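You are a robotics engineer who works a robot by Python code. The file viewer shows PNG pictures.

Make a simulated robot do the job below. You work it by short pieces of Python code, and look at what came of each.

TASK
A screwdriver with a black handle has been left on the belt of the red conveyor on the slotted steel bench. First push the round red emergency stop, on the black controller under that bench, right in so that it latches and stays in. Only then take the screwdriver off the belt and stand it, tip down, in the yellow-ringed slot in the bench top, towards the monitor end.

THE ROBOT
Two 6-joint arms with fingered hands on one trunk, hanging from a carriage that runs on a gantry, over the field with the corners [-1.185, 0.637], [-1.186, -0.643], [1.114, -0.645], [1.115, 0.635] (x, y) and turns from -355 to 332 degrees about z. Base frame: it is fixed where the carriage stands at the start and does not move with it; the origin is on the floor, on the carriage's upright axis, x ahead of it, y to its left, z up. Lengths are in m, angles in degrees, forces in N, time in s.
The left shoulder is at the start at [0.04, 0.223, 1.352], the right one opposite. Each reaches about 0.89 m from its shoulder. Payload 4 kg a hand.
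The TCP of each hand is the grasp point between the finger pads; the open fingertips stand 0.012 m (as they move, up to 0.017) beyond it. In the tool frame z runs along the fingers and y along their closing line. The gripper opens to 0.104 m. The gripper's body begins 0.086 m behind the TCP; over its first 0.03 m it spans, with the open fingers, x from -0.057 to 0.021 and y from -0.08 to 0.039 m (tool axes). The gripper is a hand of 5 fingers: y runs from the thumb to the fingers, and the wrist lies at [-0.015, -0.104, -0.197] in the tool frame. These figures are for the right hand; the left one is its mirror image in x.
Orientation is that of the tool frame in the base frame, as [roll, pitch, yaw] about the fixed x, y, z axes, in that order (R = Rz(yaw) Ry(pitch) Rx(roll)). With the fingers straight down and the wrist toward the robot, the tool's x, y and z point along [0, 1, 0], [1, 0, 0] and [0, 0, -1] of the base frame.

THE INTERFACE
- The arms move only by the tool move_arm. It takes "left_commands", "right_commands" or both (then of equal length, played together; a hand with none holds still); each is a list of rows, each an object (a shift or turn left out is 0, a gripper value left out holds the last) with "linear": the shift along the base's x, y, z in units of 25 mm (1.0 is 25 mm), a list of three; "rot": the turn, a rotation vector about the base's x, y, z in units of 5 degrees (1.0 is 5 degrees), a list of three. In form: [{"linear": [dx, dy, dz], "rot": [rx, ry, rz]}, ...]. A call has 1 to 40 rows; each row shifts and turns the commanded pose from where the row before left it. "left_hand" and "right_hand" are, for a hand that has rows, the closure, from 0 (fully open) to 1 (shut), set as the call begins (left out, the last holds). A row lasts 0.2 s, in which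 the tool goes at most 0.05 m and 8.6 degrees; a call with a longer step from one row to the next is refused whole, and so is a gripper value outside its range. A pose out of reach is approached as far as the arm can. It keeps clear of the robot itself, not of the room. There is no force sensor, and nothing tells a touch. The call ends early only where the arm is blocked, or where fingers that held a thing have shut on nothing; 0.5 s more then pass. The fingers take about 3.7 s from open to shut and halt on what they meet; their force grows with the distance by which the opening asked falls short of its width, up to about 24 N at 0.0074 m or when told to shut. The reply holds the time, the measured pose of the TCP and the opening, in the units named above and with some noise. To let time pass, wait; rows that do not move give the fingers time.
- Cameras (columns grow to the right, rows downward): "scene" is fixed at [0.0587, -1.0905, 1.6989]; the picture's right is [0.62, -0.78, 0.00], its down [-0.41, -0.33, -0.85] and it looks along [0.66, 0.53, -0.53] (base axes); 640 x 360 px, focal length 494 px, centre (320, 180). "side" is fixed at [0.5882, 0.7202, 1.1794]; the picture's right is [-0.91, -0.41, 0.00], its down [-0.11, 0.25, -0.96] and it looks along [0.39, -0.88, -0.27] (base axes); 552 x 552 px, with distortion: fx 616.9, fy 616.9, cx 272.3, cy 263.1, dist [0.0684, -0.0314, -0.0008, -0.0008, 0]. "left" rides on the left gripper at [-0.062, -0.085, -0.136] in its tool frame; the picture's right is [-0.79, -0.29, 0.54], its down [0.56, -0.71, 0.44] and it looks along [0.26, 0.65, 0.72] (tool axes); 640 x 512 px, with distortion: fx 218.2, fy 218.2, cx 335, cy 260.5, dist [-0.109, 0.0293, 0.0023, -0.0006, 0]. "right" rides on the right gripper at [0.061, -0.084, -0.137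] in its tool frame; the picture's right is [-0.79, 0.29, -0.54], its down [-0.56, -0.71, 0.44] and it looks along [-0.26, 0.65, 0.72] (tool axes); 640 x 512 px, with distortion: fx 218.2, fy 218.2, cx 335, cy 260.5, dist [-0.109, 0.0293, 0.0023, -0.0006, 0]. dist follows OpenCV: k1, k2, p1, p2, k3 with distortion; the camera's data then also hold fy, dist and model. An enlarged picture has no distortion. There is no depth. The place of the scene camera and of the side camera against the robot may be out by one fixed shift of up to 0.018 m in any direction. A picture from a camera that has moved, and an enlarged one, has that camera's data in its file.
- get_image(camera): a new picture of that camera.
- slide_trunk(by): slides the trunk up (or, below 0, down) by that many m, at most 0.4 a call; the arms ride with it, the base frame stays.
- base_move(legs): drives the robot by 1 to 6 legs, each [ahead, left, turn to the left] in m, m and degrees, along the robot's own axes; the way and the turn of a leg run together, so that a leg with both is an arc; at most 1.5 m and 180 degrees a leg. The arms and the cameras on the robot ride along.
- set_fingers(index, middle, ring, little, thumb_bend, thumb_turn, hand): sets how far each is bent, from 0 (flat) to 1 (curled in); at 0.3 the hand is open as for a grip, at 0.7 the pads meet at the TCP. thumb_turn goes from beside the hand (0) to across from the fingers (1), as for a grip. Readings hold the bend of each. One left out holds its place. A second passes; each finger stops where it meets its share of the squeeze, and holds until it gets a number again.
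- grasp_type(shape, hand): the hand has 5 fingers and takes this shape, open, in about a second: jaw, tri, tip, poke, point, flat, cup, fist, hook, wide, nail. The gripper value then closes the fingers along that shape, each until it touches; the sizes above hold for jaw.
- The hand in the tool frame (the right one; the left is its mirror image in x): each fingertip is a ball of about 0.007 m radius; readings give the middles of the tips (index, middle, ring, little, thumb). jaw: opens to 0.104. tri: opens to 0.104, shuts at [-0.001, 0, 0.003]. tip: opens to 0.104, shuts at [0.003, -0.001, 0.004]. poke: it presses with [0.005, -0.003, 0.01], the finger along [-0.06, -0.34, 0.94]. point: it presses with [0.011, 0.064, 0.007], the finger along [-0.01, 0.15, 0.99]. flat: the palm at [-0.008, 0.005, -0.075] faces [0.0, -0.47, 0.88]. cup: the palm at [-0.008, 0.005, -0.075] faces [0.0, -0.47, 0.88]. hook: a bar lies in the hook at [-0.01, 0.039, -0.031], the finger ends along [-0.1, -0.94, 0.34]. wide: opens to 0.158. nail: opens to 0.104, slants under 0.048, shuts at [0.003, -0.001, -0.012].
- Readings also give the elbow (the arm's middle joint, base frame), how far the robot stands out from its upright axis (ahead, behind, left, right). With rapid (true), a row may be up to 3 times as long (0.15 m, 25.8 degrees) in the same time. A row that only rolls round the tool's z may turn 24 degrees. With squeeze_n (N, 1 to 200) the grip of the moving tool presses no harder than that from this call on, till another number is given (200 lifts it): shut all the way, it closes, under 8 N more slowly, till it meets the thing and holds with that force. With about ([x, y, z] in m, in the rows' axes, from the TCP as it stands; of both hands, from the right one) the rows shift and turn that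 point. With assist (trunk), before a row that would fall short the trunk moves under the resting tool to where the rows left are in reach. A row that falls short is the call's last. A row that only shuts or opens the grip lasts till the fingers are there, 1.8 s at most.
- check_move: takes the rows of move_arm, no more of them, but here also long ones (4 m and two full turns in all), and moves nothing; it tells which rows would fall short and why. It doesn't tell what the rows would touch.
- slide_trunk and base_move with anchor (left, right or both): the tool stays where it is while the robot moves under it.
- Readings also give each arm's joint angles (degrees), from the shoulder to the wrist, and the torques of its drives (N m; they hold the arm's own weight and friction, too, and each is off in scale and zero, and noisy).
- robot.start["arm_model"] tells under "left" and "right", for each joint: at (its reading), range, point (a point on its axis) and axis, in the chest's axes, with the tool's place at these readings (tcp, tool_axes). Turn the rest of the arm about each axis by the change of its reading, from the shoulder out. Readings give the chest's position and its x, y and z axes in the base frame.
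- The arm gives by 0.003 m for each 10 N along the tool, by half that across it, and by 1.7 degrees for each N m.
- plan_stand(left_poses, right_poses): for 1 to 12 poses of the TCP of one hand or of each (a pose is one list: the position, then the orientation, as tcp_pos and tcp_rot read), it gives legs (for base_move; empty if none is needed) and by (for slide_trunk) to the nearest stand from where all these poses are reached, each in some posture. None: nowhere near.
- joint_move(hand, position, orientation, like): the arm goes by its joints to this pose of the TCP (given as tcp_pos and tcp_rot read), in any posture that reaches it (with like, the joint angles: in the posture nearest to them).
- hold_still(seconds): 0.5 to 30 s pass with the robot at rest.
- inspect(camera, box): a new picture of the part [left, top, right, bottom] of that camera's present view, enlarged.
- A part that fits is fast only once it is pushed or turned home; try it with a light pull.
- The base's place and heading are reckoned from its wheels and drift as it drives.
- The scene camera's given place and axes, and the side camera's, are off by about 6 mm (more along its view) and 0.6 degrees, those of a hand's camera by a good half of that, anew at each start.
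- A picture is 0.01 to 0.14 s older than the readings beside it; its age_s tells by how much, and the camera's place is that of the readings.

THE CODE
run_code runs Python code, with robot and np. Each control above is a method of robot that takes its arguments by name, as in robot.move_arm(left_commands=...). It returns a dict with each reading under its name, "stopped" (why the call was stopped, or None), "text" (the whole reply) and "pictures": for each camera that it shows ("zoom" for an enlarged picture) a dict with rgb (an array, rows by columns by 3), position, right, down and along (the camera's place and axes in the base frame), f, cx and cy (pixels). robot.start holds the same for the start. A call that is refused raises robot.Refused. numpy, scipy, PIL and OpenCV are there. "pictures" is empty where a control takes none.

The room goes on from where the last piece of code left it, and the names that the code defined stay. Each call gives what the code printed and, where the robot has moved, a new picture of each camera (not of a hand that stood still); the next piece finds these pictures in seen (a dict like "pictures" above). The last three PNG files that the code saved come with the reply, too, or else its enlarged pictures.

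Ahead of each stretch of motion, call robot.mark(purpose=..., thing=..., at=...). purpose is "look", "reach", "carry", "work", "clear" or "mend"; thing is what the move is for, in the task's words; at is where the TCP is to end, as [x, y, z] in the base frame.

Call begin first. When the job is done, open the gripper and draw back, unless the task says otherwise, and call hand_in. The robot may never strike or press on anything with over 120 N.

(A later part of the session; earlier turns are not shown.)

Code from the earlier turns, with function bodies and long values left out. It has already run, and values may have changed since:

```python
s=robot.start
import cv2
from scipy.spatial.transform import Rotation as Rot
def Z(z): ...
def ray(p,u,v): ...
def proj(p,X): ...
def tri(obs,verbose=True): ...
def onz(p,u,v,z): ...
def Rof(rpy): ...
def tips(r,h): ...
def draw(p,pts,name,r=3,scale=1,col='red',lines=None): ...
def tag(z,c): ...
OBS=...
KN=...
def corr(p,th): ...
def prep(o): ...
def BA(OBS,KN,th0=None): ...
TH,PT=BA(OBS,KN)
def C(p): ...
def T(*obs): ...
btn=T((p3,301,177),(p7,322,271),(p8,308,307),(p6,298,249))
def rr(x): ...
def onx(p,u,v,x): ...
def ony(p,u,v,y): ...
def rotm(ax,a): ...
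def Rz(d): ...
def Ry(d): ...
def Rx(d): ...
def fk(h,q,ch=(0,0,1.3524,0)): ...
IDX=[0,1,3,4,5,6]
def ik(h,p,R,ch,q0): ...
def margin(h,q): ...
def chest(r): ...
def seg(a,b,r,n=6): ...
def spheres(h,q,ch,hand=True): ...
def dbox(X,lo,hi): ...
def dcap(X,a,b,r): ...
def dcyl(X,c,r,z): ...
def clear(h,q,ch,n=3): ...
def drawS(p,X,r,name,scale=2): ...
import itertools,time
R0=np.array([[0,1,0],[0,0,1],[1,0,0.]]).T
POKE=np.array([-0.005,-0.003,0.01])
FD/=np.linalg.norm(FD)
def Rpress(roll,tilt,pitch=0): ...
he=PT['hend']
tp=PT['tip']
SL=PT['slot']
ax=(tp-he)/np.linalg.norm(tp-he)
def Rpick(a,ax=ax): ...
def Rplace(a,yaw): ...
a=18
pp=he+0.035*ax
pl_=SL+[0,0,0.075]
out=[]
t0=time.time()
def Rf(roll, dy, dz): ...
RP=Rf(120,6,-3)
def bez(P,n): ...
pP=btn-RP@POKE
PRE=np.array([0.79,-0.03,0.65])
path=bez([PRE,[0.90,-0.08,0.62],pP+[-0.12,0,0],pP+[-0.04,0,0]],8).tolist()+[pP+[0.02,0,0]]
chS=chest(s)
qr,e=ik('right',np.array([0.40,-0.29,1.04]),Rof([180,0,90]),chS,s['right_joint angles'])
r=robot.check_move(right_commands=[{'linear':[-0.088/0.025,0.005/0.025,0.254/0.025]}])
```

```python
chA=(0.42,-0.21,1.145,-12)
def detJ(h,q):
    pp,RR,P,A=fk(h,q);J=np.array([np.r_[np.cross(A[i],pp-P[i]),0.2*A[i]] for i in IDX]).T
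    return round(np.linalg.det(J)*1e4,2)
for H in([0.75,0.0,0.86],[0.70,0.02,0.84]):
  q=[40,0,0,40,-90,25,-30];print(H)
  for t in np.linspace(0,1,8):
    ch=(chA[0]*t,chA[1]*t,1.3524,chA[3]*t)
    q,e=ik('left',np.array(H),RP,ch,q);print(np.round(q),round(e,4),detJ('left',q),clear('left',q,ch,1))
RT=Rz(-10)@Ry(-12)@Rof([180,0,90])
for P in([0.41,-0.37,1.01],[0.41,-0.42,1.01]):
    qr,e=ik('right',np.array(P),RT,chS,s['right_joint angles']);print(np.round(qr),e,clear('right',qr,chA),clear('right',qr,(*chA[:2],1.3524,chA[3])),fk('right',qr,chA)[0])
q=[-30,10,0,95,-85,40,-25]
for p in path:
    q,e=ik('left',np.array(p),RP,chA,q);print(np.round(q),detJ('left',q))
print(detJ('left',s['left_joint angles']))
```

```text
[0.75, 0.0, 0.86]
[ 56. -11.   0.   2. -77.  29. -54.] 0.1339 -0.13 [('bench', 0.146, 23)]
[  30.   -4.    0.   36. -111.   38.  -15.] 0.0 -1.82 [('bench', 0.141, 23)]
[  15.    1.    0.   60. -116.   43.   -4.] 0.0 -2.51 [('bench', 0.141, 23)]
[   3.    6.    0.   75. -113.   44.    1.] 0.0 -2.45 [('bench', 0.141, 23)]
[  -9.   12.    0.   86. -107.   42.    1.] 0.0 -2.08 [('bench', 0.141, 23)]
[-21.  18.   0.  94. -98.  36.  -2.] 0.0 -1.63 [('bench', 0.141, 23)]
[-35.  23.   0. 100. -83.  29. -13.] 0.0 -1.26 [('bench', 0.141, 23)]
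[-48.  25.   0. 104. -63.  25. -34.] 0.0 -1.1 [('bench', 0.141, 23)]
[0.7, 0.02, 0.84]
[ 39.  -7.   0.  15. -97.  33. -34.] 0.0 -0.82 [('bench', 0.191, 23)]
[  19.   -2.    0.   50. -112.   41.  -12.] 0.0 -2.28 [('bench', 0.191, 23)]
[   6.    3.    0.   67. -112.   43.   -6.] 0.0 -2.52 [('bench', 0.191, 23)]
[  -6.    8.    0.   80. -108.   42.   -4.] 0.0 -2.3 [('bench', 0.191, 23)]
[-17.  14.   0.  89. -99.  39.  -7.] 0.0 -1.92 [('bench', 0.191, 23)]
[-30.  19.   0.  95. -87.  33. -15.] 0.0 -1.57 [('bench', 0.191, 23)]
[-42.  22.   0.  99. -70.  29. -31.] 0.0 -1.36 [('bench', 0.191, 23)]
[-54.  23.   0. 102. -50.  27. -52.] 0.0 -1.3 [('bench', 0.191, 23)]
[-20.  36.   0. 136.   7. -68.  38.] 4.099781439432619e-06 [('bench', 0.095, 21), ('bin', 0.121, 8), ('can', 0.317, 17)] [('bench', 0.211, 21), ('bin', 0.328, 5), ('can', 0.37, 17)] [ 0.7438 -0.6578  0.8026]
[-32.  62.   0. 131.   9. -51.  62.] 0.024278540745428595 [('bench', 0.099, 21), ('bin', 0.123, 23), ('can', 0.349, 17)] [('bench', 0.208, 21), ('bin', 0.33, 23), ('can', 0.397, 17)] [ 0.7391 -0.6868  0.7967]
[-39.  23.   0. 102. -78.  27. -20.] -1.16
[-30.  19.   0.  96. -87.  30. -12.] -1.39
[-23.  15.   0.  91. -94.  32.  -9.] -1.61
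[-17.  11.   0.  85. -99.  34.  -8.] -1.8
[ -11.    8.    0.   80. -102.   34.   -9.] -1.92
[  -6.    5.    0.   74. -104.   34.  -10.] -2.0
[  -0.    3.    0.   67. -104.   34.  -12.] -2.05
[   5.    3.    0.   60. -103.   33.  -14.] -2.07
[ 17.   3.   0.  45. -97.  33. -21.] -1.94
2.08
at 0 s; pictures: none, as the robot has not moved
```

```python
from scipy.spatial.transform import Slerp
def pose(r,h): return np.array(r[h+'_tcp_pos']),Rof(r[h+'_tcp_rot'])
def eul(R): return [float(x) for x in Rot.from_matrix(R).as_euler('xyz',degrees=True)]
def rows(Ps,Rs):
    return [{'linear':[float(x) for x in (np.array(Ps[i+1])-np.array(Ps[i]))/0.025],'rot':[float(x) for x in Rot.from_matrix(Rs[i+1]@Rs[i].T).as_rotvec(degrees=True)/5]} for i in range(len(Ps)-1)]
def ease(n):
    t=np.linspace(0,1,n+1);return 0.35*t+0.65*(3*t**2-2*t**3)
def curve(ctrl,Ra,Rb,n):
    from math import comb
    P=np.array(ctrl,float);k=len(P)-1;ts=np.clip(ease(n),0,1)
    Ps=[sum(comb(k,i)*t**i*(1-t)**(k-i)*P[i] for i in range(k+1)) for t in ts]
    return Ps,list(Slerp([0,1],Rot.from_matrix([Ra,Rb]))(ts).as_matrix())
def show(r,h='left'):
    print('stopped',r['stopped'],'t',r['t'],{k:r[k] for k in r if k.startswith(h) or k.startswith('robot') or k.startswith('chest p')})
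def L(x): return [round(float(v),4) for v in x]
robot.mark(purpose='reach',thing='red emergency stop',at=L(pP))
p,R=pose(s,'right')
r=robot.move_arm(right_commands=rows(*curve([p,[0.415,-0.355,1.0]],R,RT,8)));show(r,'right')
r=robot.grasp_type(shape='poke',hand='left');show(r)
PRE=np.array([0.79,-0.03,0.625])
qpre,e=ik('left',PRE,RP,chA,[-39,23,0,102,-78,27,-20])
p,R,_,_=fk('left',qpre,chest(r));print(qpre,p)
r=robot.joint_move(hand='left',position=L(p),orientation=eul(R),like=L(qpre));print(r['text'])
```

```text
stopped None t 2.1 {'right_tcp_pos': [0.4161, -0.3545, 0.999], 'right_tcp_rot': [168.1, 0.0, 80.2], 'right_gripper_width': 0.1038, 'right_shape': 'jaw', 'right_bend': [0.3, 0.3, 0.3, 0.3, 0.3, 0.98], 'right_fingertips': [[0.0111, 0.058, 0.0032], [-0.0105, 0.0588, 0.0042], [-0.031, 0.0589, 0.0001], [-0.0559, 0.0546, -0.0184], [-0.0003, -0.0587, 0.0029]], 'right_joint angles': [-16.3, 26.1, 0.0, 134.9, 4.3, -70.8, 28.6], 'right_joint torques': [5.8, 5.33, -0.33, 4.75, -0.8, 0.73, -0.04], 'right_elbow': [-0.019, -0.3748, 1.0483], "right joints allow a turn about the tool's z of": [90.0, -130.0], 'robot x, y, heading': [-0.0002, 0.0011, 0.2], 'chest position': [0.0001, 0.0008, 1.3524]}
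stopped None t 3.7 {'left_tcp_pos': [0.6069, 0.1425, 0.7673], 'left_tcp_rot': [179.9, 0.1, 90.0], 'left_gripper_width': 0.0, 'left_shape': 'poke', 'left_bend': [0.72, 0.92, 0.92, 0.92, 1.0, 0.87], 'left_fingertips': [[-0.0047, -0.004, 0.0021], [0.0105, -0.0028, -0.0457], [0.0264, -0.0081, -0.0497], [0.042, -0.0091, -0.0556], [-0.0162, 0.0023, -0.0358]], 'left_joint angles': [23.4, -13.1, 0.0, 52.4, -20.0, -40.2, 12.4], 'left_joint torques': [15.84, -4.56, -1.3, 6.75, -0.78, 0.66, 0.19], 'left_elbow': [0.1998, 0.1478, 1.0542], 'robot x, y, heading': [-0.0002, 0.0011, 0.2], 'chest position': [0.0002, 0.0007, 1.3524]}
[-37.4787  19.7516   0.      96.4229 -75.144   28.5355 -26.0324] [0.3247 0.2537 0.8324]
t: 6.3
left_tcp_pos: [0.3244, 0.2535, 0.8325]
left_tcp_rot: [-121.5, -58.7, -60.2]
left_gripper_width: 0.0
left_shape: poke
left_bend: [0.72, 0.93, 0.95, 0.96, 1.0, 1.0]
left_fingertips: [[-0.0045, -0.0002, 0.0034], [0.0104, -0.0034, -0.047], [0.0256, -0.0083, -0.0553], [0.0418, -0.0094, -0.0609], [-0.0057, -0.0037, -0.0413]]
left_joint angles: [-37.6, 19.9, 0.0, 96.5, -75.1, 28.5, -25.9]
left_joint torques: [-1.36, 2.43, -1.27, 6.5, 0.73, 0.29, 0.22]
left_elbow: [-0.1336, 0.342, 1.075]
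right_tcp_pos: [0.4162, -0.3545, 0.999]
right_tcp_rot: [168.1, 0.1, 80.2]
right_gripper_width: 0.1038
right_shape: jaw
right_bend: [0.3, 0.3, 0.3, 0.3, 0.3, 0.98]
right_fingertips: [[0.0111, 0.058, 0.0032], [-0.0105, 0.0588, 0.0042], [-0.031, 0.0589, 0.0001], [-0.0559, 0.0546, -0.0184], [-0.0003, -0.0587, 0.0029]]
right_joint angles: [-16.3, 26.0, 0.0, 134.9, 4.3, -70.8, 28.6]
right_joint torques: [5.03, 4.95, -0.25, 4.77, -0.96, 0.71, -0.08]
right_elbow: [-0.0164, -0.3732, 1.0464]
trunk travel left (down, up): [-0.525, 0.275]
robot x, y, heading: [-0.0002, 0.0011, 0.2]
stands out: [0.486, 0.207, 0.401, 0.445]
chest position: [0.0002, 0.0007, 1.3524]
chest axes: [[1.0, 0.0, 0.0], [0.0, 1.0, 0.0], [0.0, 0.0, 1.0]]
at 6 s; pictures: scene, right, left, side
```

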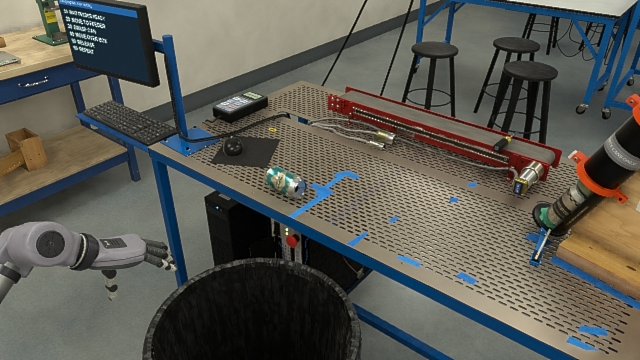

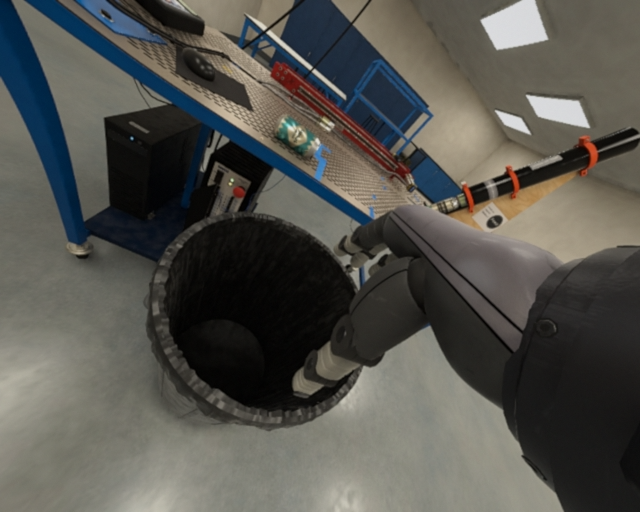

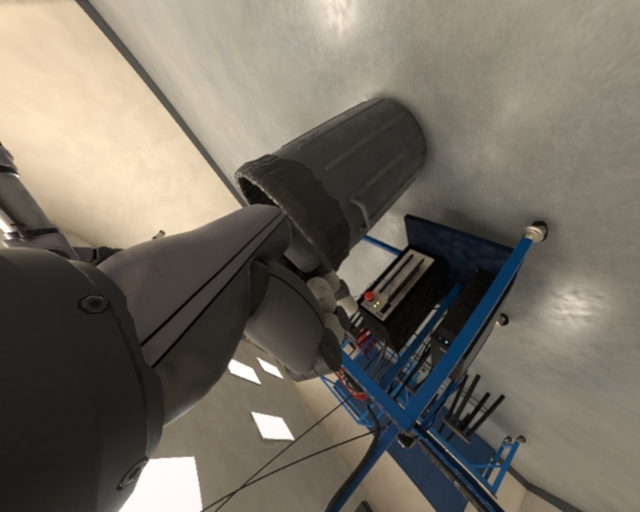

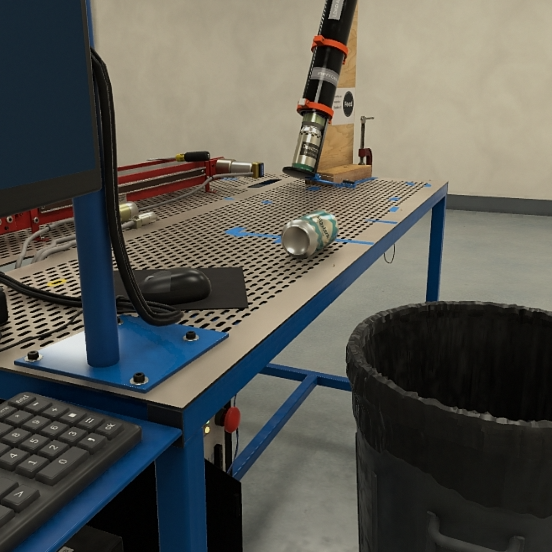

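```python
def insp(c,box): return tag(robot.inspect(camera=c,box=[int(round(b)) for b in box]),c)
S1={c:tag(seen[c],c) for c in seen}; r1=r
q1=insp('left',[340,240,450,328]);q2=insp('right',[195,150,285,222]);q3=insp('right',[170,20,270,100])
```

```text
at 6 s; pictures: 033_zoom.png, 034_zoom.png, 035_zoom.png
```

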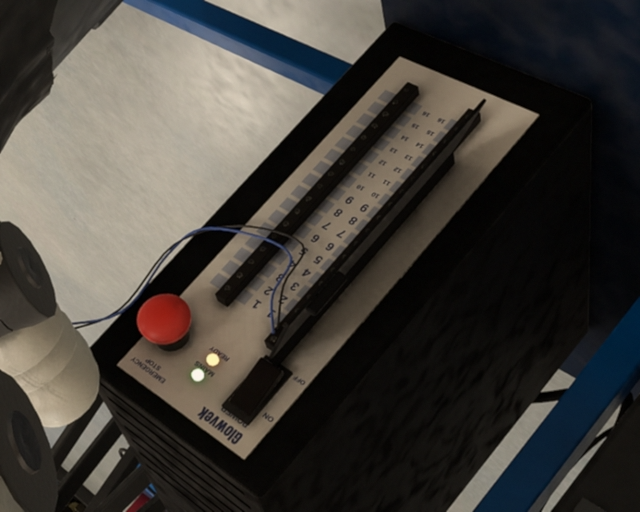

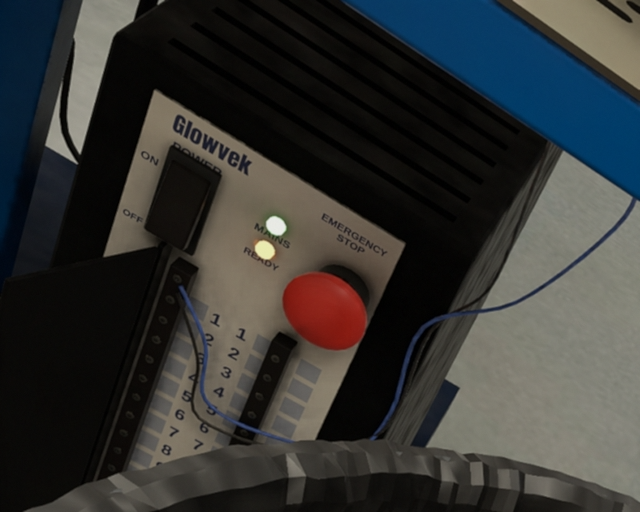

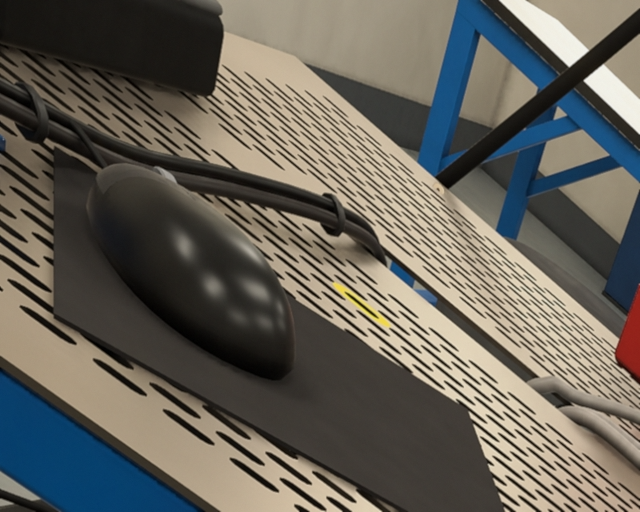

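```python
OBS['gled']+=[(q1,198,375),(q2,276,225)];OBS['yled']+=[(q1,213,359),(q2,264,249)]
OBS['pTL']+=[(q1,244,459),(q2,155,90)];OBS['pTR']+=[(q1,118,365),(q2,404,244)]
OBS['slot']+=[(q3,361,305)];OBS['padA']+=[(q3,54,316)]
OBS['padC']=[(q3,467,406),(p2,322,202),(ph,535,82)]
del OBS['padC']
TH,PT=BA(OBS,KN)
btn=T((p3,301,177),(p7,322,271),(p8,308,307),(p6,298,249),(q1,165,318),(q2,325,312))
def plane(p,a,b):
    o,d1=ray(C(p),*a);_,d2=ray(C(p),*b);n=np.cross(d1,d2);n/=np.linalg.norm(n);return o,n
def line3(p,a,b,p2_,pts):
    o,n=plane(p,a,b)
    for u,v in pts:
        oo,d=ray(C(p2_),u,v);print('  ',oo+d*((o-oo)@n)/(d@n))
line3(S1['right'],(255,42),(305,0),S1['scene'],[(322,85),(365,0)])
line3(S1['right'],(305,80),(372,0),S1['scene'],[(380,95),(413,0)])
for uv in [(466,195),(513,180),(588,155),(635,137)]: print(onx(C(S1['right']),*uv,1.2))
q4=insp('left',[130,360,400,512]);q5=insp('right',[380,90,640,260])
```

```text
cost 13.119336352737985 n 198
scene [-0.0004 -0.0006  0.0023] [ 0.002   0.1373 -0.0567]
side [0.001  0.0015 0.0078] [ 0.0337 -0.0342  0.1368]
left [-0.0033 -0.0036 -0.0001] [-0.02   -0.1089 -0.0865]
right [-0.0016 -0.0009 -0.0004] [-0.0628 -0.0129 -0.1978]
shift [ 0.0005 -0.0027 -0.0116]
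gled [ 1.0906 -0.1287  0.6028] sd [0.0025 0.0015 0.0016] [0.2, 0.1, 0.8, 0.3, 1.2]
yled [ 1.0902 -0.1279  0.5844] sd [0.0024 0.0015 0.0017] [0.3, 0.1, 1.1, 0.3, 0.6, 1.5]
pTL [ 1.0932 -0.0525  0.6362] sd [0.0035 0.0015 0.0018] [0.3, 1.0, 0.1, 1.4]
pTR [ 1.0922 -0.1923  0.6363] sd [0.0036 0.0019 0.002 ] [0.9, 1.4, 0.3, 1.7]
hend [ 1.3976 -0.7005  0.9937] sd [0.0041 0.0032 0.0023] [0.1, 0.4, 0.8]
tip [ 1.5943 -0.7011  0.9741] sd [0.0052 0.0035 0.0027] [0.0, 0.0]
slot [1.2272 0.0512 0.8903] sd [0.003  0.0019 0.0017] [0.6, 0.2, 1.3]
corner [0.8652 0.2909 0.89  ] sd [0.0017 0.0017 0.0015] [0.5, 0.1, 0.1]
boltA [0.925  0.2716 0.9016] sd [0.002  0.0017 0.0015] [0.8, 0.1, 0.2]
boltB [0.9342 0.163  0.9018] sd [0.0019 0.0019 0.0015] [0.0, 0.0]
boltC [1.0545 0.2722 0.9016] sd [0.0026 0.0021 0.0017] [0.5, 0.1]
padA [0.9229 0.0402 0.8919] sd [0.0017 0.0016 0.0014] [0.3, 0.4, 2.3]
tape1 [ 0.8655 -0.3504  0.8907] sd [0.0017 0.0021 0.0017] [0.1, 0.1]
tape2 [ 0.8667 -0.542   0.8912] sd [0.0021 0.0024 0.0021] [0.1, 0.1]
screw2 [ 0.8894 -0.6879  0.892 ] sd [0.0025 0.0027 0.0023] [0.3, 0.4]
pcled [1.0577 0.2086 0.5675] sd [0.0041 0.0022 0.0027] [1.5, 0.8, 2.2]
kn scene 0.9
kn scene 0.9
kn scene 1.2
kn scene 1.3
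kn side 1.5
kn left 0.5
kn left 1.7
kn right 0.3
[ 1.0619 -0.1724  0.5871] res [0.0002, 0.0002, 0.0013, 0.0018, 0.0013, 0.0014]
   [1.6457 0.15   0.9122]
   [ 1.6708 -0.0321  1.2819]
   [ 1.6687 -0.1269  0.9298]
   [ 1.7323 -0.1989  1.2939]
[ 1.2    -0.9592  1.1013]
[ 1.2    -1.0557  1.2732]
[ 1.2    -1.183   1.5064]
[ 1.2    -1.2321  1.6106]
at 6 s; pictures: 036_zoom.png, 037_zoom.png
```

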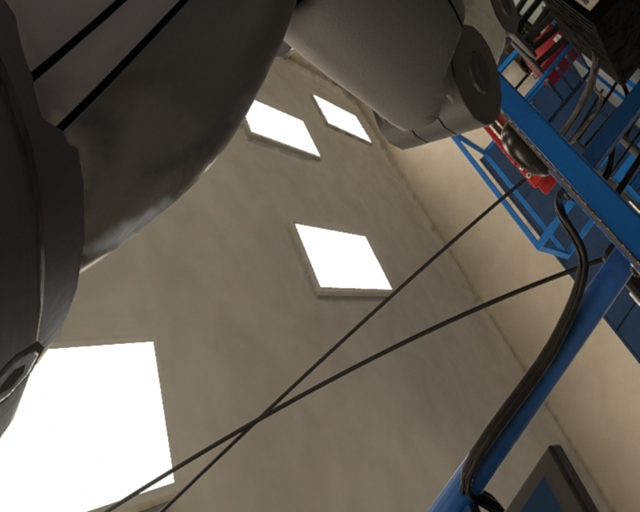

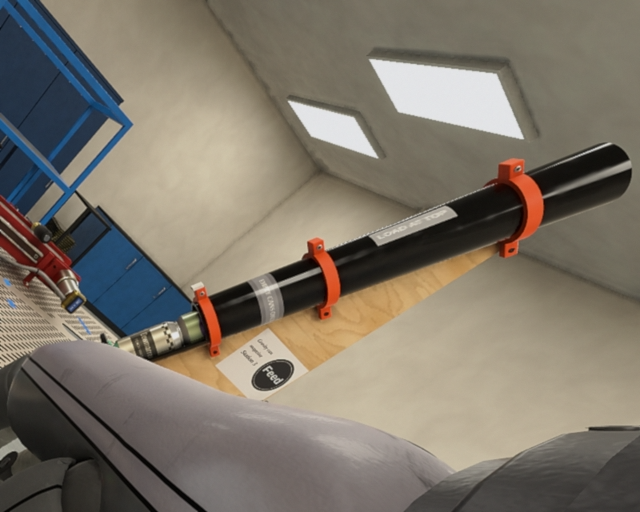

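```python
def leg(c0,c1):
    d=Rz(-c0[3])@np.array([c1[0]-c0[0],c1[1]-c0[1],0]);th=c1[3]-c0[3]
    k=1 if abs(th)<1e-6 else np.radians(th/2)/np.sin(np.radians(th/2))
    v=Rz(-th/2)@d*k;return [float(v[0]),float(v[1]),float(th)]
lg=leg(chest(r),chA);print(lg)
r=robot.base_move(legs=[lg]);print(r['text'])
```

```text
[0.44032878864202074, -0.16596788845253335, -12.0]
t: 9.2
left_tcp_pos: [0.7834, -0.0326, 0.8323]
left_tcp_rot: [-121.5, -58.8, -72.5]
left_gripper_width: 0.0
left_shape: poke
left_bend: [0.72, 0.93, 0.95, 0.96, 1.0, 1.0]
left_fingertips: [[-0.0045, -0.0002, 0.0034], [0.0104, -0.0034, -0.047], [0.0256, -0.0083, -0.0553], [0.0418, -0.0094, -0.0609], [-0.0057, -0.0037, -0.0413]]
left_joint angles: [-37.5, 19.9, 0.0, 96.5, -75.0, 28.5, -25.9]
left_joint torques: [-1.71, 3.24, -0.99, 6.53, 0.78, 0.25, 0.2]
left_elbow: [0.3561, 0.148, 1.0755]
right_tcp_pos: [0.7446, -0.6454, 1.0]
right_tcp_rot: [168.1, 0.0, 68.0]
right_gripper_width: 0.1038
right_shape: jaw
right_bend: [0.3, 0.3, 0.3, 0.3, 0.3, 0.98]
right_fingertips: [[0.0111, 0.058, 0.0032], [-0.0105, 0.0588, 0.0042], [-0.031, 0.0589, 0.0001], [-0.0559, 0.0546, -0.0184], [-0.0003, -0.0587, 0.0029]]
right_joint angles: [-16.3, 26.0, 0.0, 134.9, 4.3, -70.8, 28.6]
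right_joint torques: [4.96, 4.75, -0.32, 4.97, -0.97, 0.9, -0.06]
right_elbow: [0.3153, -0.5753, 1.0464]
trunk travel left (down, up): [-0.525, 0.275]
robot x, y, heading: [0.414, -0.2154, -12.3]
stands out: [0.485, 0.208, 0.401, 0.445]
chest position: [0.4133, -0.2124, 1.3519]
chest axes: [[0.9775, -0.2107, -0.0006], [0.2107, 0.9775, 0.0002], [0.0006, -0.0003, 1.0]]
at 9 s; pictures: scene, right, left, side
```

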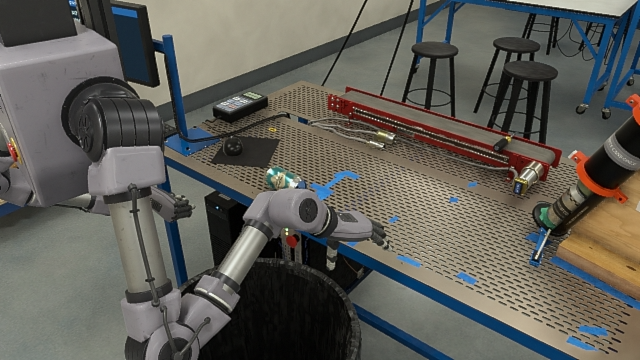

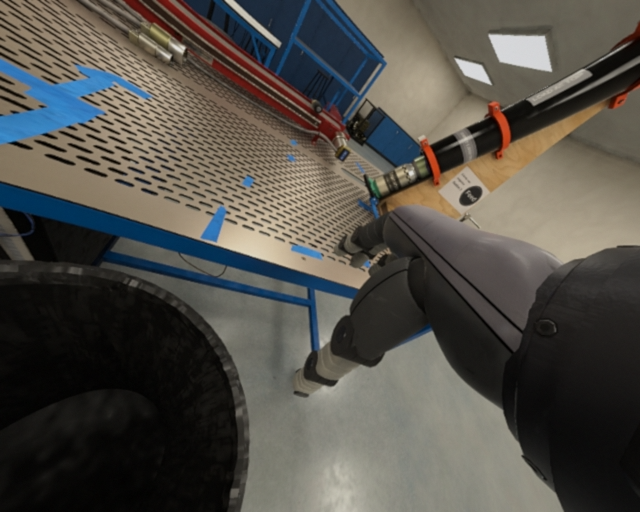

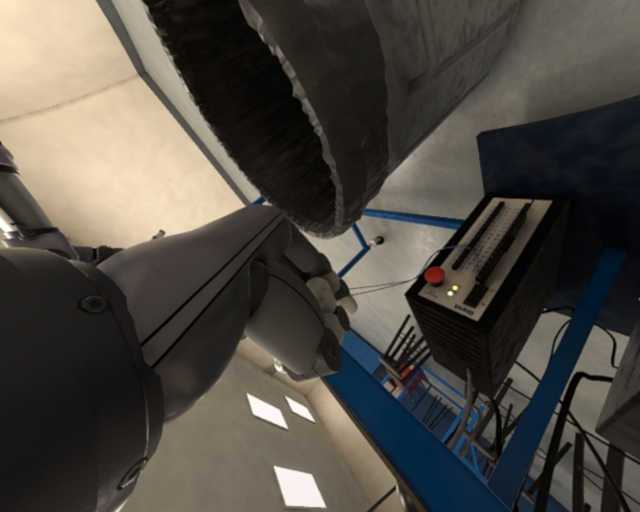

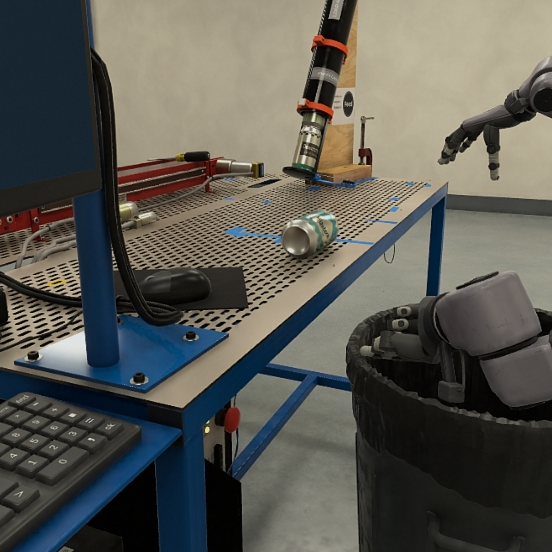

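```python
S2={c:tag(seen[c],c) for c in seen}; r2=r
q6=insp('left',[400,245,500,325])
r=robot.slide_trunk(by=-0.21);show(r);r3=r
S3={'left':tag(robot.get_image(camera='left')['pictures']['left'],'left')}
def around(c,X,w,p=None):
    p=p or tag(robot.get_image(camera=c)['pictures'][c],c);u,v=proj(C(p),X)[0];H,W=p['rgb'].shape[:2];h=w*H/W
    u=np.clip(u,w/2,W-w/2);v=np.clip(v,h/2,H-h/2)
    return insp(c,[u-w/2,v-h/2,u+w/2,v+h/2])
q7=around('left',PT['yled'],130)
K=[PT[k] for k in('gled','yled','pTL','pTR')]+[btn]
draw(C(q6),K,'a.png',col='cyan');draw(C(q7),K,'b.png',col='cyan');print(proj(C(q6),K),proj(C(q7),K))
```

```text
stopped None t 12.3 {'left_tcp_pos': [0.7855, -0.0335, 0.6217], 'left_tcp_rot': [-121.5, -58.8, -72.5], 'left_gripper_width': 0.0, 'left_shape': 'poke', 'left_bend': [0.72, 0.93, 0.95, 0.96, 1.0, 1.0], 'left_fingertips': [[-0.0045, -0.0002, 0.0034], [0.0104, -0.0034, -0.047], [0.0256, -0.0083, -0.0553], [0.0418, -0.0094, -0.0609], [-0.0057, -0.0037, -0.0413]], 'left_joint angles': [-37.5, 19.9, 0.0, 96.5, -75.0, 28.5, -26.0], 'left_joint torques': [-1.18, 2.58, -1.25, 6.15, 0.76, 0.29, 0.18], 'left_elbow': [0.3576, 0.1458, 0.8639], 'robot x, y, heading': [0.4145, -0.2156, -12.3], 'chest position': [0.4149, -0.2126, 1.1419]}
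[[307.0288 305.0676]
 [336.2175 270.3696]
 [484.385  475.5023]
 [109.0044 306.598 ]
 [206.9475 189.2562]] [[277.6699 273.9857]
 [305.3257 240.8539]
 [381.2743 491.1424]
 [134.0126 243.3435]
 [206.2367 156.3839]]
at 12 s; pictures: scene, right, left, side, a.png, b.png
```

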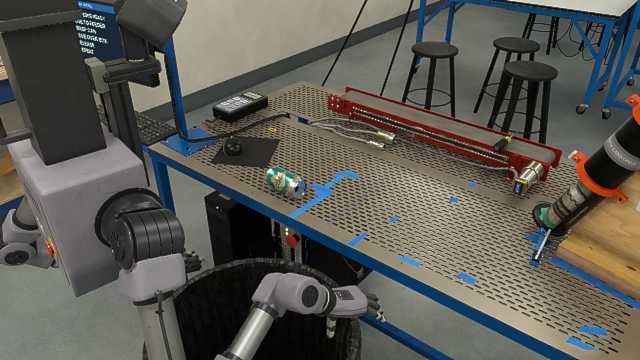

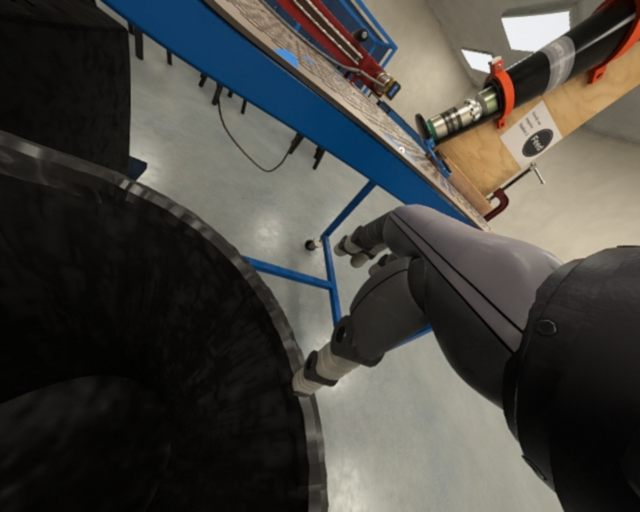

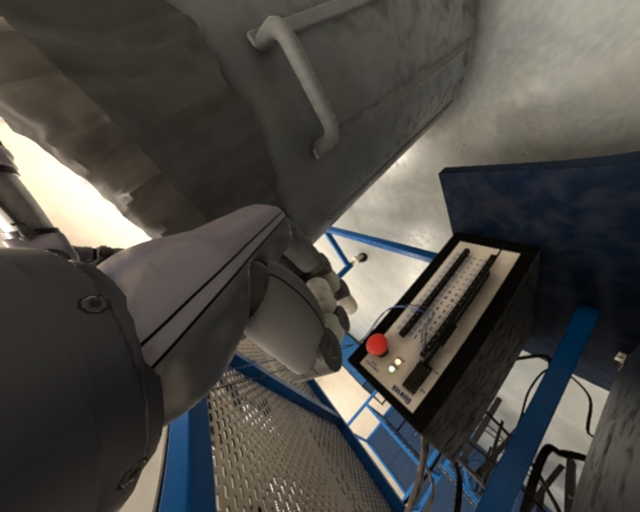

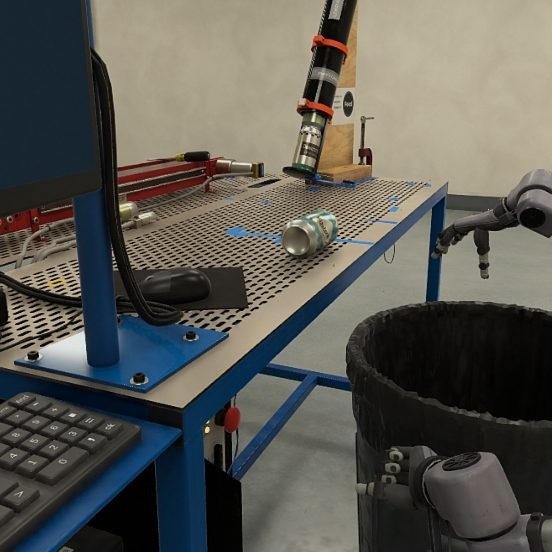

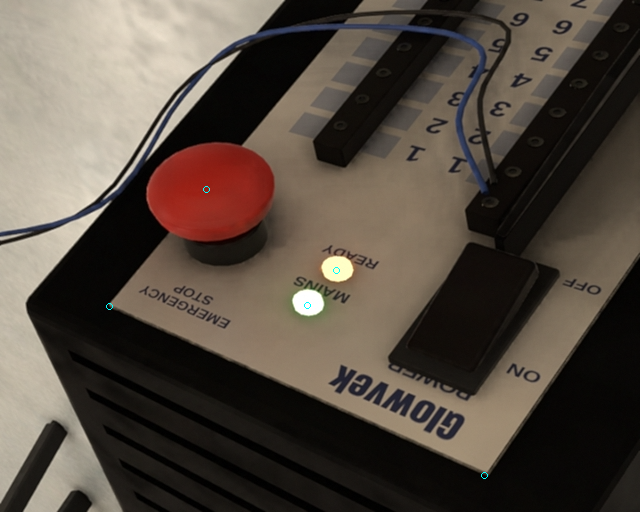

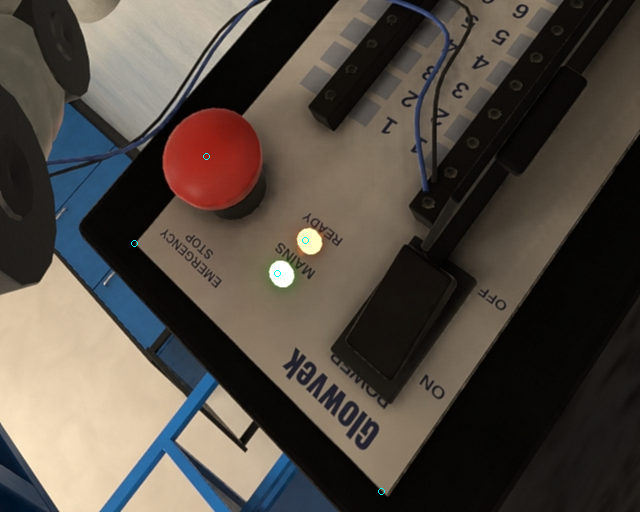

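```python
BT=np.array([1.058,-0.1703,0.5868])
TIPC=np.array(r['left_fingertips'][0])
pT=BT-[0.007,0,0]-RP@TIPC   # TCP at first touch
p,R=pose(r,'left')
Ps,Rs=curve([p,[0.91,-0.07,0.61],pT+[-0.11,0,0],pT+[-0.015,0,0]],R,RP,12)
q=r['left_joint angles']
for P_,R_ in zip(Ps,Rs):
    q,e=ik('left',P_,R_,chest(r),q);print(P_,np.round(q),clear('left',q,chest(r),2))
rw=rows(Ps,Rs);c=robot.check_move(left_commands=rw);print(c['text'])
if 'every row is in reach' in c['text']:
    robot.mark(purpose='reach',thing='red emergency stop',at=L(Ps[-1]))
    r=robot.move_arm(left_commands=rw);show(r);r4=r
    CMD=Ps[-1].copy()
    w1=insp('side',[190,370,300,480]);w2=insp('scene',[240,210,347,270]);w3=around('left',BT,200)
```

```text
[ 0.7855 -0.0335  0.6217] [-37.  20.   0.  96. -75.  29. -26.] [('bin', 0.071, 22), ('bench', 0.198, 16)]
[ 0.8007 -0.0384  0.6202] [-35.  20.   0.  95. -78.  29. -23.] [('bin', 0.069, 22), ('bench', 0.186, 16)]
[ 0.8222 -0.0472  0.6178] [-31.  19.   0.  93. -81.  30. -20.] [('bin', 0.067, 22), ('bench', 0.171, 16)]
[ 0.8469 -0.0601  0.6145] [-26.  17.   0.  90. -86.  32. -16.] [('bin', 0.063, 22), ('bench', 0.156, 16)]
[ 0.8723 -0.0769  0.6106] [-21.  15.   0.  87. -91.  33. -13.] [('bin', 0.058, 22), ('bench', 0.142, 16)]
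[ 0.8971 -0.0963  0.6064] [-16.  13.   0.  83. -95.  34. -11.] [('bin', 0.052, 22), ('bench', 0.13, 15)]
[ 0.9205 -0.1165  0.6022] [-12.  10.   0.  79. -98.  34. -10.] [('bin', 0.048, 22), ('door', 0.115, 23)]
[ 0.9429 -0.1354  0.5984] [  -7.    8.    0.   75. -101.   34.  -10.] [('bin', 0.047, 22), ('door', 0.101, 23)]
[ 0.9646 -0.1511  0.5954] [  -3.    6.    0.   71. -102.   34.  -11.] [('bin', 0.051, 22), ('door', 0.093, 23)]
[ 0.9856 -0.1623  0.5933] [   1.    5.    0.   66. -102.   34.  -12.] [('bin', 0.058, 22), ('door', 0.088, 23)]
[ 1.0051 -0.1689  0.5921] [   4.    4.    0.   62. -102.   34.  -13.] [('bin', 0.069, 22), ('door', 0.085, 23)]
[ 1.0218 -0.1716  0.5916] [   7.    4.    0.   58. -101.   34.  -15.] [('door', 0.071, 17), ('bin', 0.08, 22)]
[ 1.0334 -0.1721  0.5915] [  10.    4.    0.   55. -100.   34.  -16.] [('door', 0.062, 17), ('ctrl', 0.08, 23)]
every row is in reach
left fingertips at the last pose, as now bent (base frame): [[1.034, -0.169, 0.587], [0.99, -0.165, 0.615], [0.986, -0.168, 0.632], [0.984, -0.174, 0.649], [0.994, -0.158, 0.6]]
stopped None t 15.2 {'left_tcp_pos': [1.0317, -0.1705, 0.5917], 'left_tcp_rot': [-121.4, -58.9, -72.6], 'left_gripper_width': 0.0, 'left_shape': 'poke', 'left_bend': [0.72, 0.93, 0.95, 0.96, 1.0, 1.0], 'left_fingertips': [[-0.0045, -0.0002, 0.0034], [0.0104, -0.0034, -0.047], [0.0256, -0.0083, -0.0553], [0.0418, -0.0094, -0.0609], [-0.0057, -0.0037, -0.0413]], 'left_joint angles': [9.3, 4.5, 0.0, 55.4, -99.7, 34.3, -15.8], 'left_joint torques': [12.12, 0.17, -1.23, 6.42, 0.91, -0.07, 0.16], 'left_elbow': [0.5871, 0.0071, 0.8087], "left joints allow a turn about the tool's z of": [40.0, -70.0], 'robot x, y, heading': [0.4145, -0.2156, -12.3], 'chest position': [0.4149, -0.2126, 1.1418]}
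at 15 s; pictures: scene, left, side, 048_zoom.png, 049_zoom.png, 051_zoom.png
```

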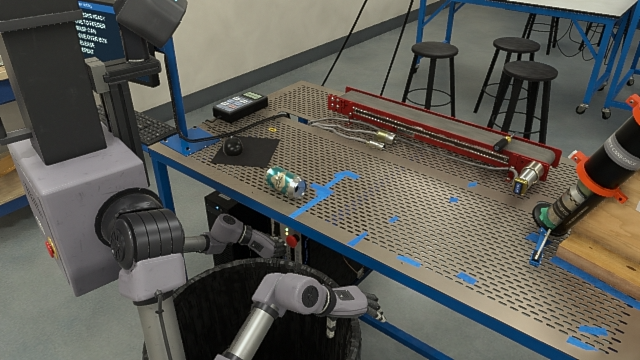

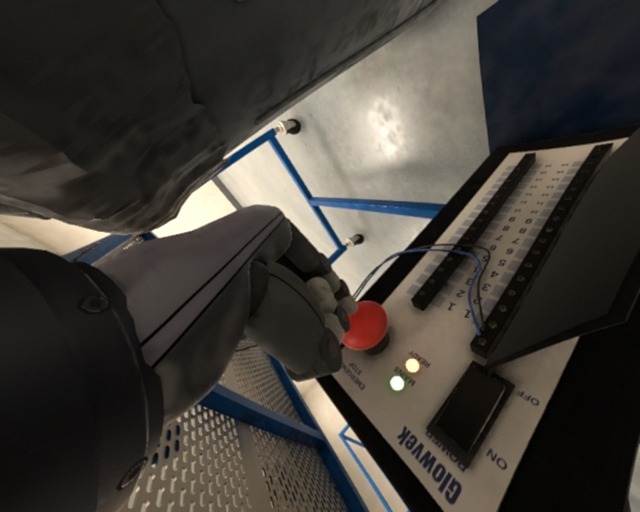

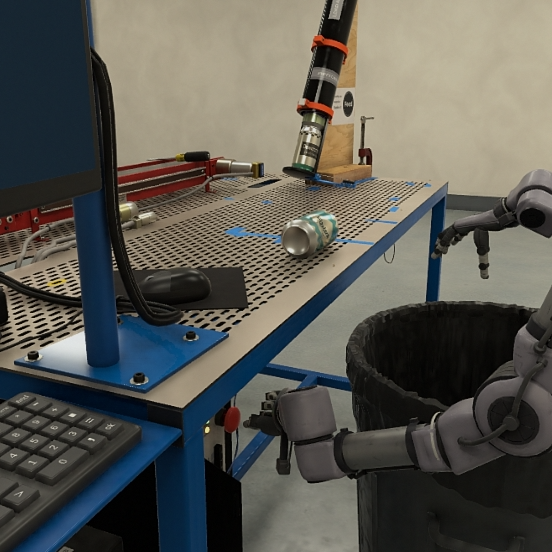

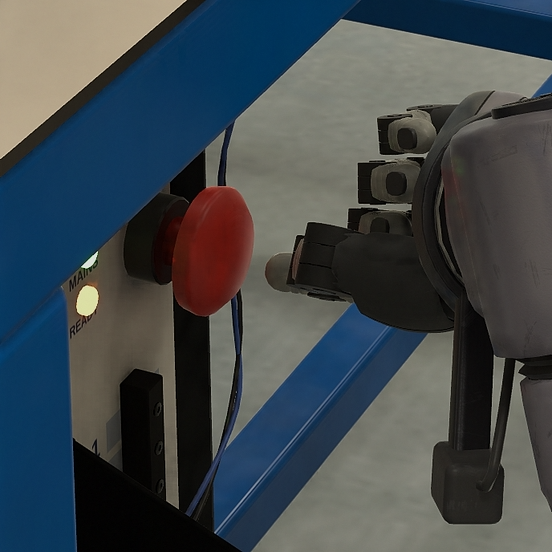

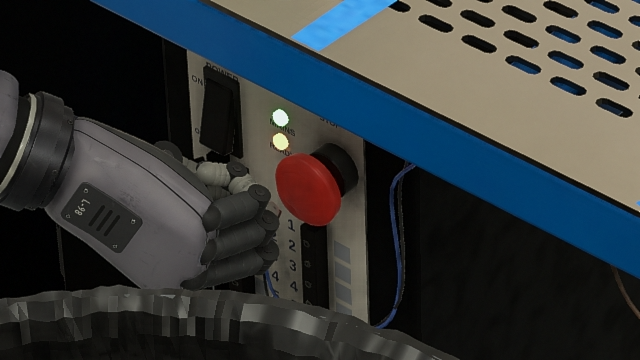

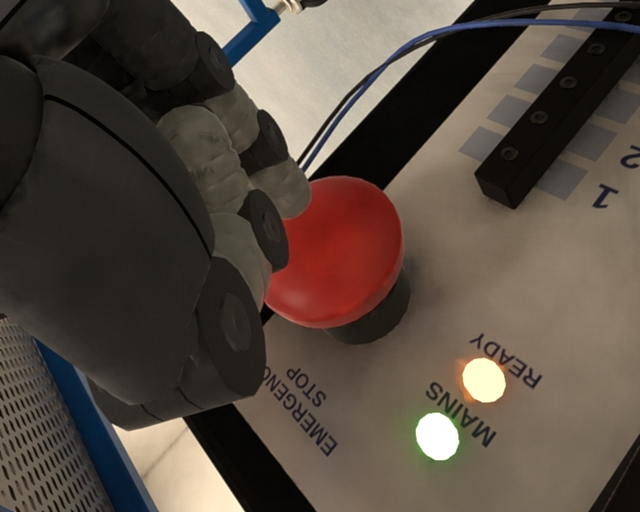

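```python
ft=T((w1,284,273),(w3,283,192));print(tips(r,'left')[0])
bb=T((w1,224,251),(w2,306,191),(w3,330,248))
assert np.abs((bb-ft)[1:]).max()<0.005
def lin(d,n,rot=None):
    w=np.diff(ease(n));return [{'linear':[float(x) for x in np.array(d)*k/0.025],**({'rot':[float(x) for x in np.array(rot)*k/5]} if rot is not None else {})} for k in w]
def force(ra,rb,h='left'):
    pp,RR,P,A=fk(h,rb[h+'_joint angles'],chest(rb));J=np.array([np.cross(A[i],pp-P[i]) for i in IDX])
    dt=(np.array(rb[h+'_joint torques'])-np.array(ra[h+'_joint torques']))[IDX];w=np.array([1,1,2,6,6,6.])
    return np.linalg.lstsq(J*w[:,None],dt*w,rcond=None)[0]
d=np.array([0.037,(bb-ft)[1],(bb-ft)[2]])
robot.mark(purpose='work',thing='red emergency stop',at=L(pose(r,'left')[0]+d))
r=robot.move_arm(left_commands=lin(d,7));show(r);r5=r
print('moved',pose(r,'left')[0]-pose(r4,'left')[0],'asked',d,'force',force(r4,r),tips(r,'left')[0])
w4=insp('side',[190,370,300,480]);w5=insp('scene',[240,210,347,270]);w6=around('left',BT,200)
```

```text
[ 1.0334 -0.1684  0.5858] res [0.0006, 0.0006]
[ 1.0343 -0.1687  0.587 ]
[ 1.0623 -0.1716  0.5854] res [0.0034, 0.0013, 0.0032]
stopped None t 17.0 {'left_tcp_pos': [1.0549, -0.1758, 0.5872], 'left_tcp_rot': [-122.7, -58.7, -71.9], 'left_gripper_width': 0.0, 'left_shape': 'poke', 'left_bend': [0.72, 0.93, 0.95, 0.96, 1.0, 1.0], 'left_fingertips': [[-0.0046, -0.0031, 0.0025], [0.0104, -0.0034, -0.047], [0.0256, -0.0083, -0.0553], [0.0418, -0.0094, -0.0609], [-0.0057, -0.0037, -0.0413]], 'left_joint angles': [15.6, 4.1, 0.0, 46.5, -97.2, 34.5, -19.6], 'left_joint torques': [22.44, 4.32, -1.15, 9.0, 1.53, -2.93, 0.06], 'left_elbow': [0.6233, -0.0044, 0.8207], "left joints allow a turn about the tool's z of": [40.0, -50.0], 'robot x, y, heading': [0.4143, -0.2156, -12.3],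 'chest position': [0.4101, -0.2134, 1.1422]}
moved [ 0.0232 -0.0053 -0.0045] asked [ 0.037  -0.0031 -0.0003] force [23.4328 -1.0944 -5.5315] [ 1.0574 -0.1713  0.5839]
at 17 s; pictures: scene, right, left, side, 054_zoom.png, 055_zoom.png, 057_zoom.png
```

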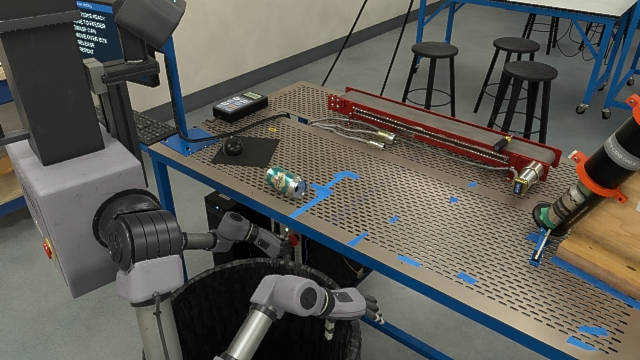

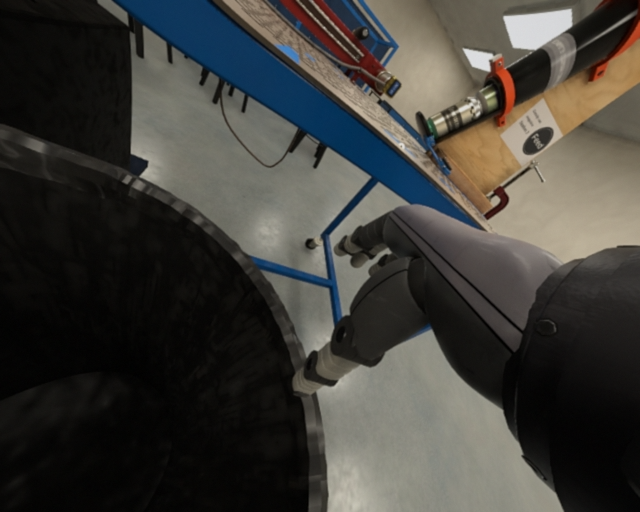

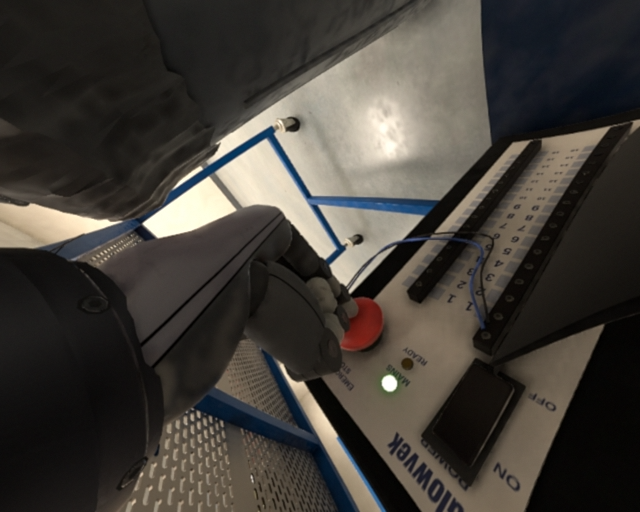

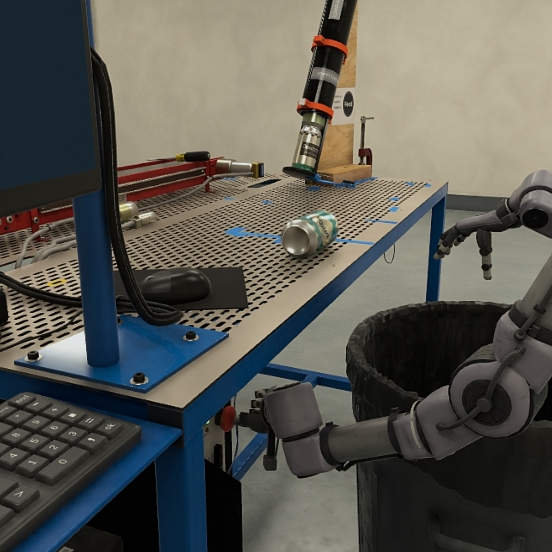

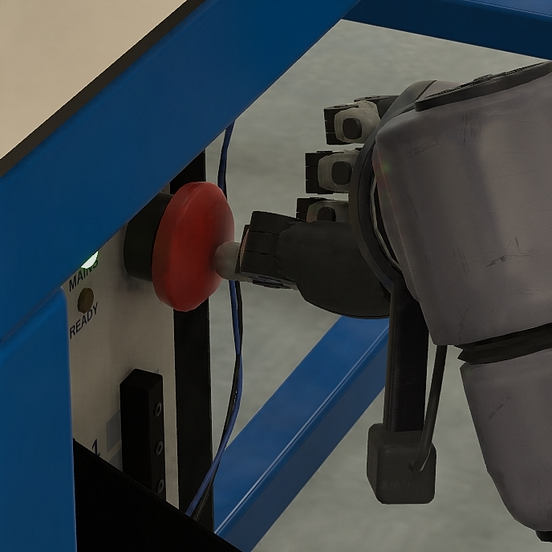

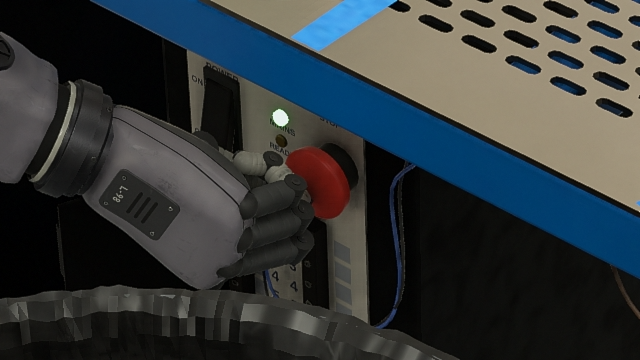

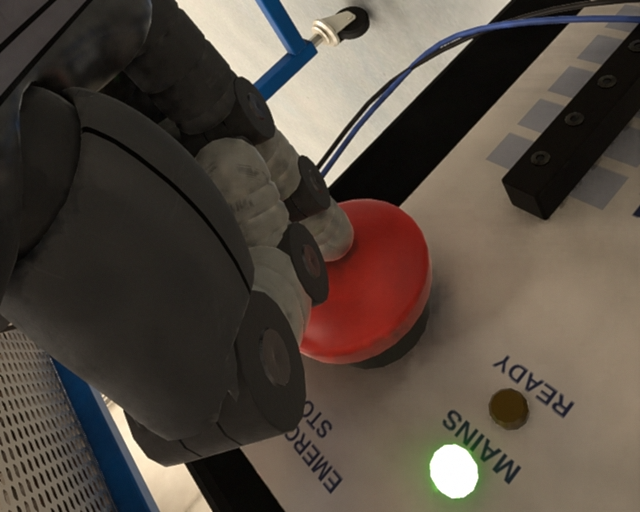

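```python
def redbox(p):
    a=np.array(p['rgb']).astype(int);m=((a[...,0]>60)&(a[...,0]>2.2*a[...,1])&(a[...,0]>2.2*a[...,2])).astype(np.uint8)
    n,lab,st,ce=cv2.connectedComponentsWithStats(m);i=1+st[1:,4].argmax();return st[i],ce[i]
r=robot.move_arm(left_commands=lin([0.006,0.001,0.001],2));r6=r
print('moved',pose(r,'left')[0]-pose(r5,'left')[0],'force',force(r4,r),tips(r,'left')[0],r['stopped'])
w7=insp('side',[190,370,300,480])
for w in(w1,w4,w7): print(redbox(w))
```

```text
moved [ 0.0003 -0.0009 -0.001 ] force [31.5033  0.2911 -8.2237] [ 1.0577 -0.1722  0.5829] None
(array([ 172,  188,   76,  127, 7288], dtype=int32), array([209.2917, 249.4549]))
(array([ 157,  183,   68,  127, 6064], dtype=int32), array([189.4288, 243.0064]))
(array([ 158,  183,   68,  127, 5998], dtype=int32), array([189.1385, 242.9286]))
at 18 s; pictures: scene, side, 060_zoom.png
```

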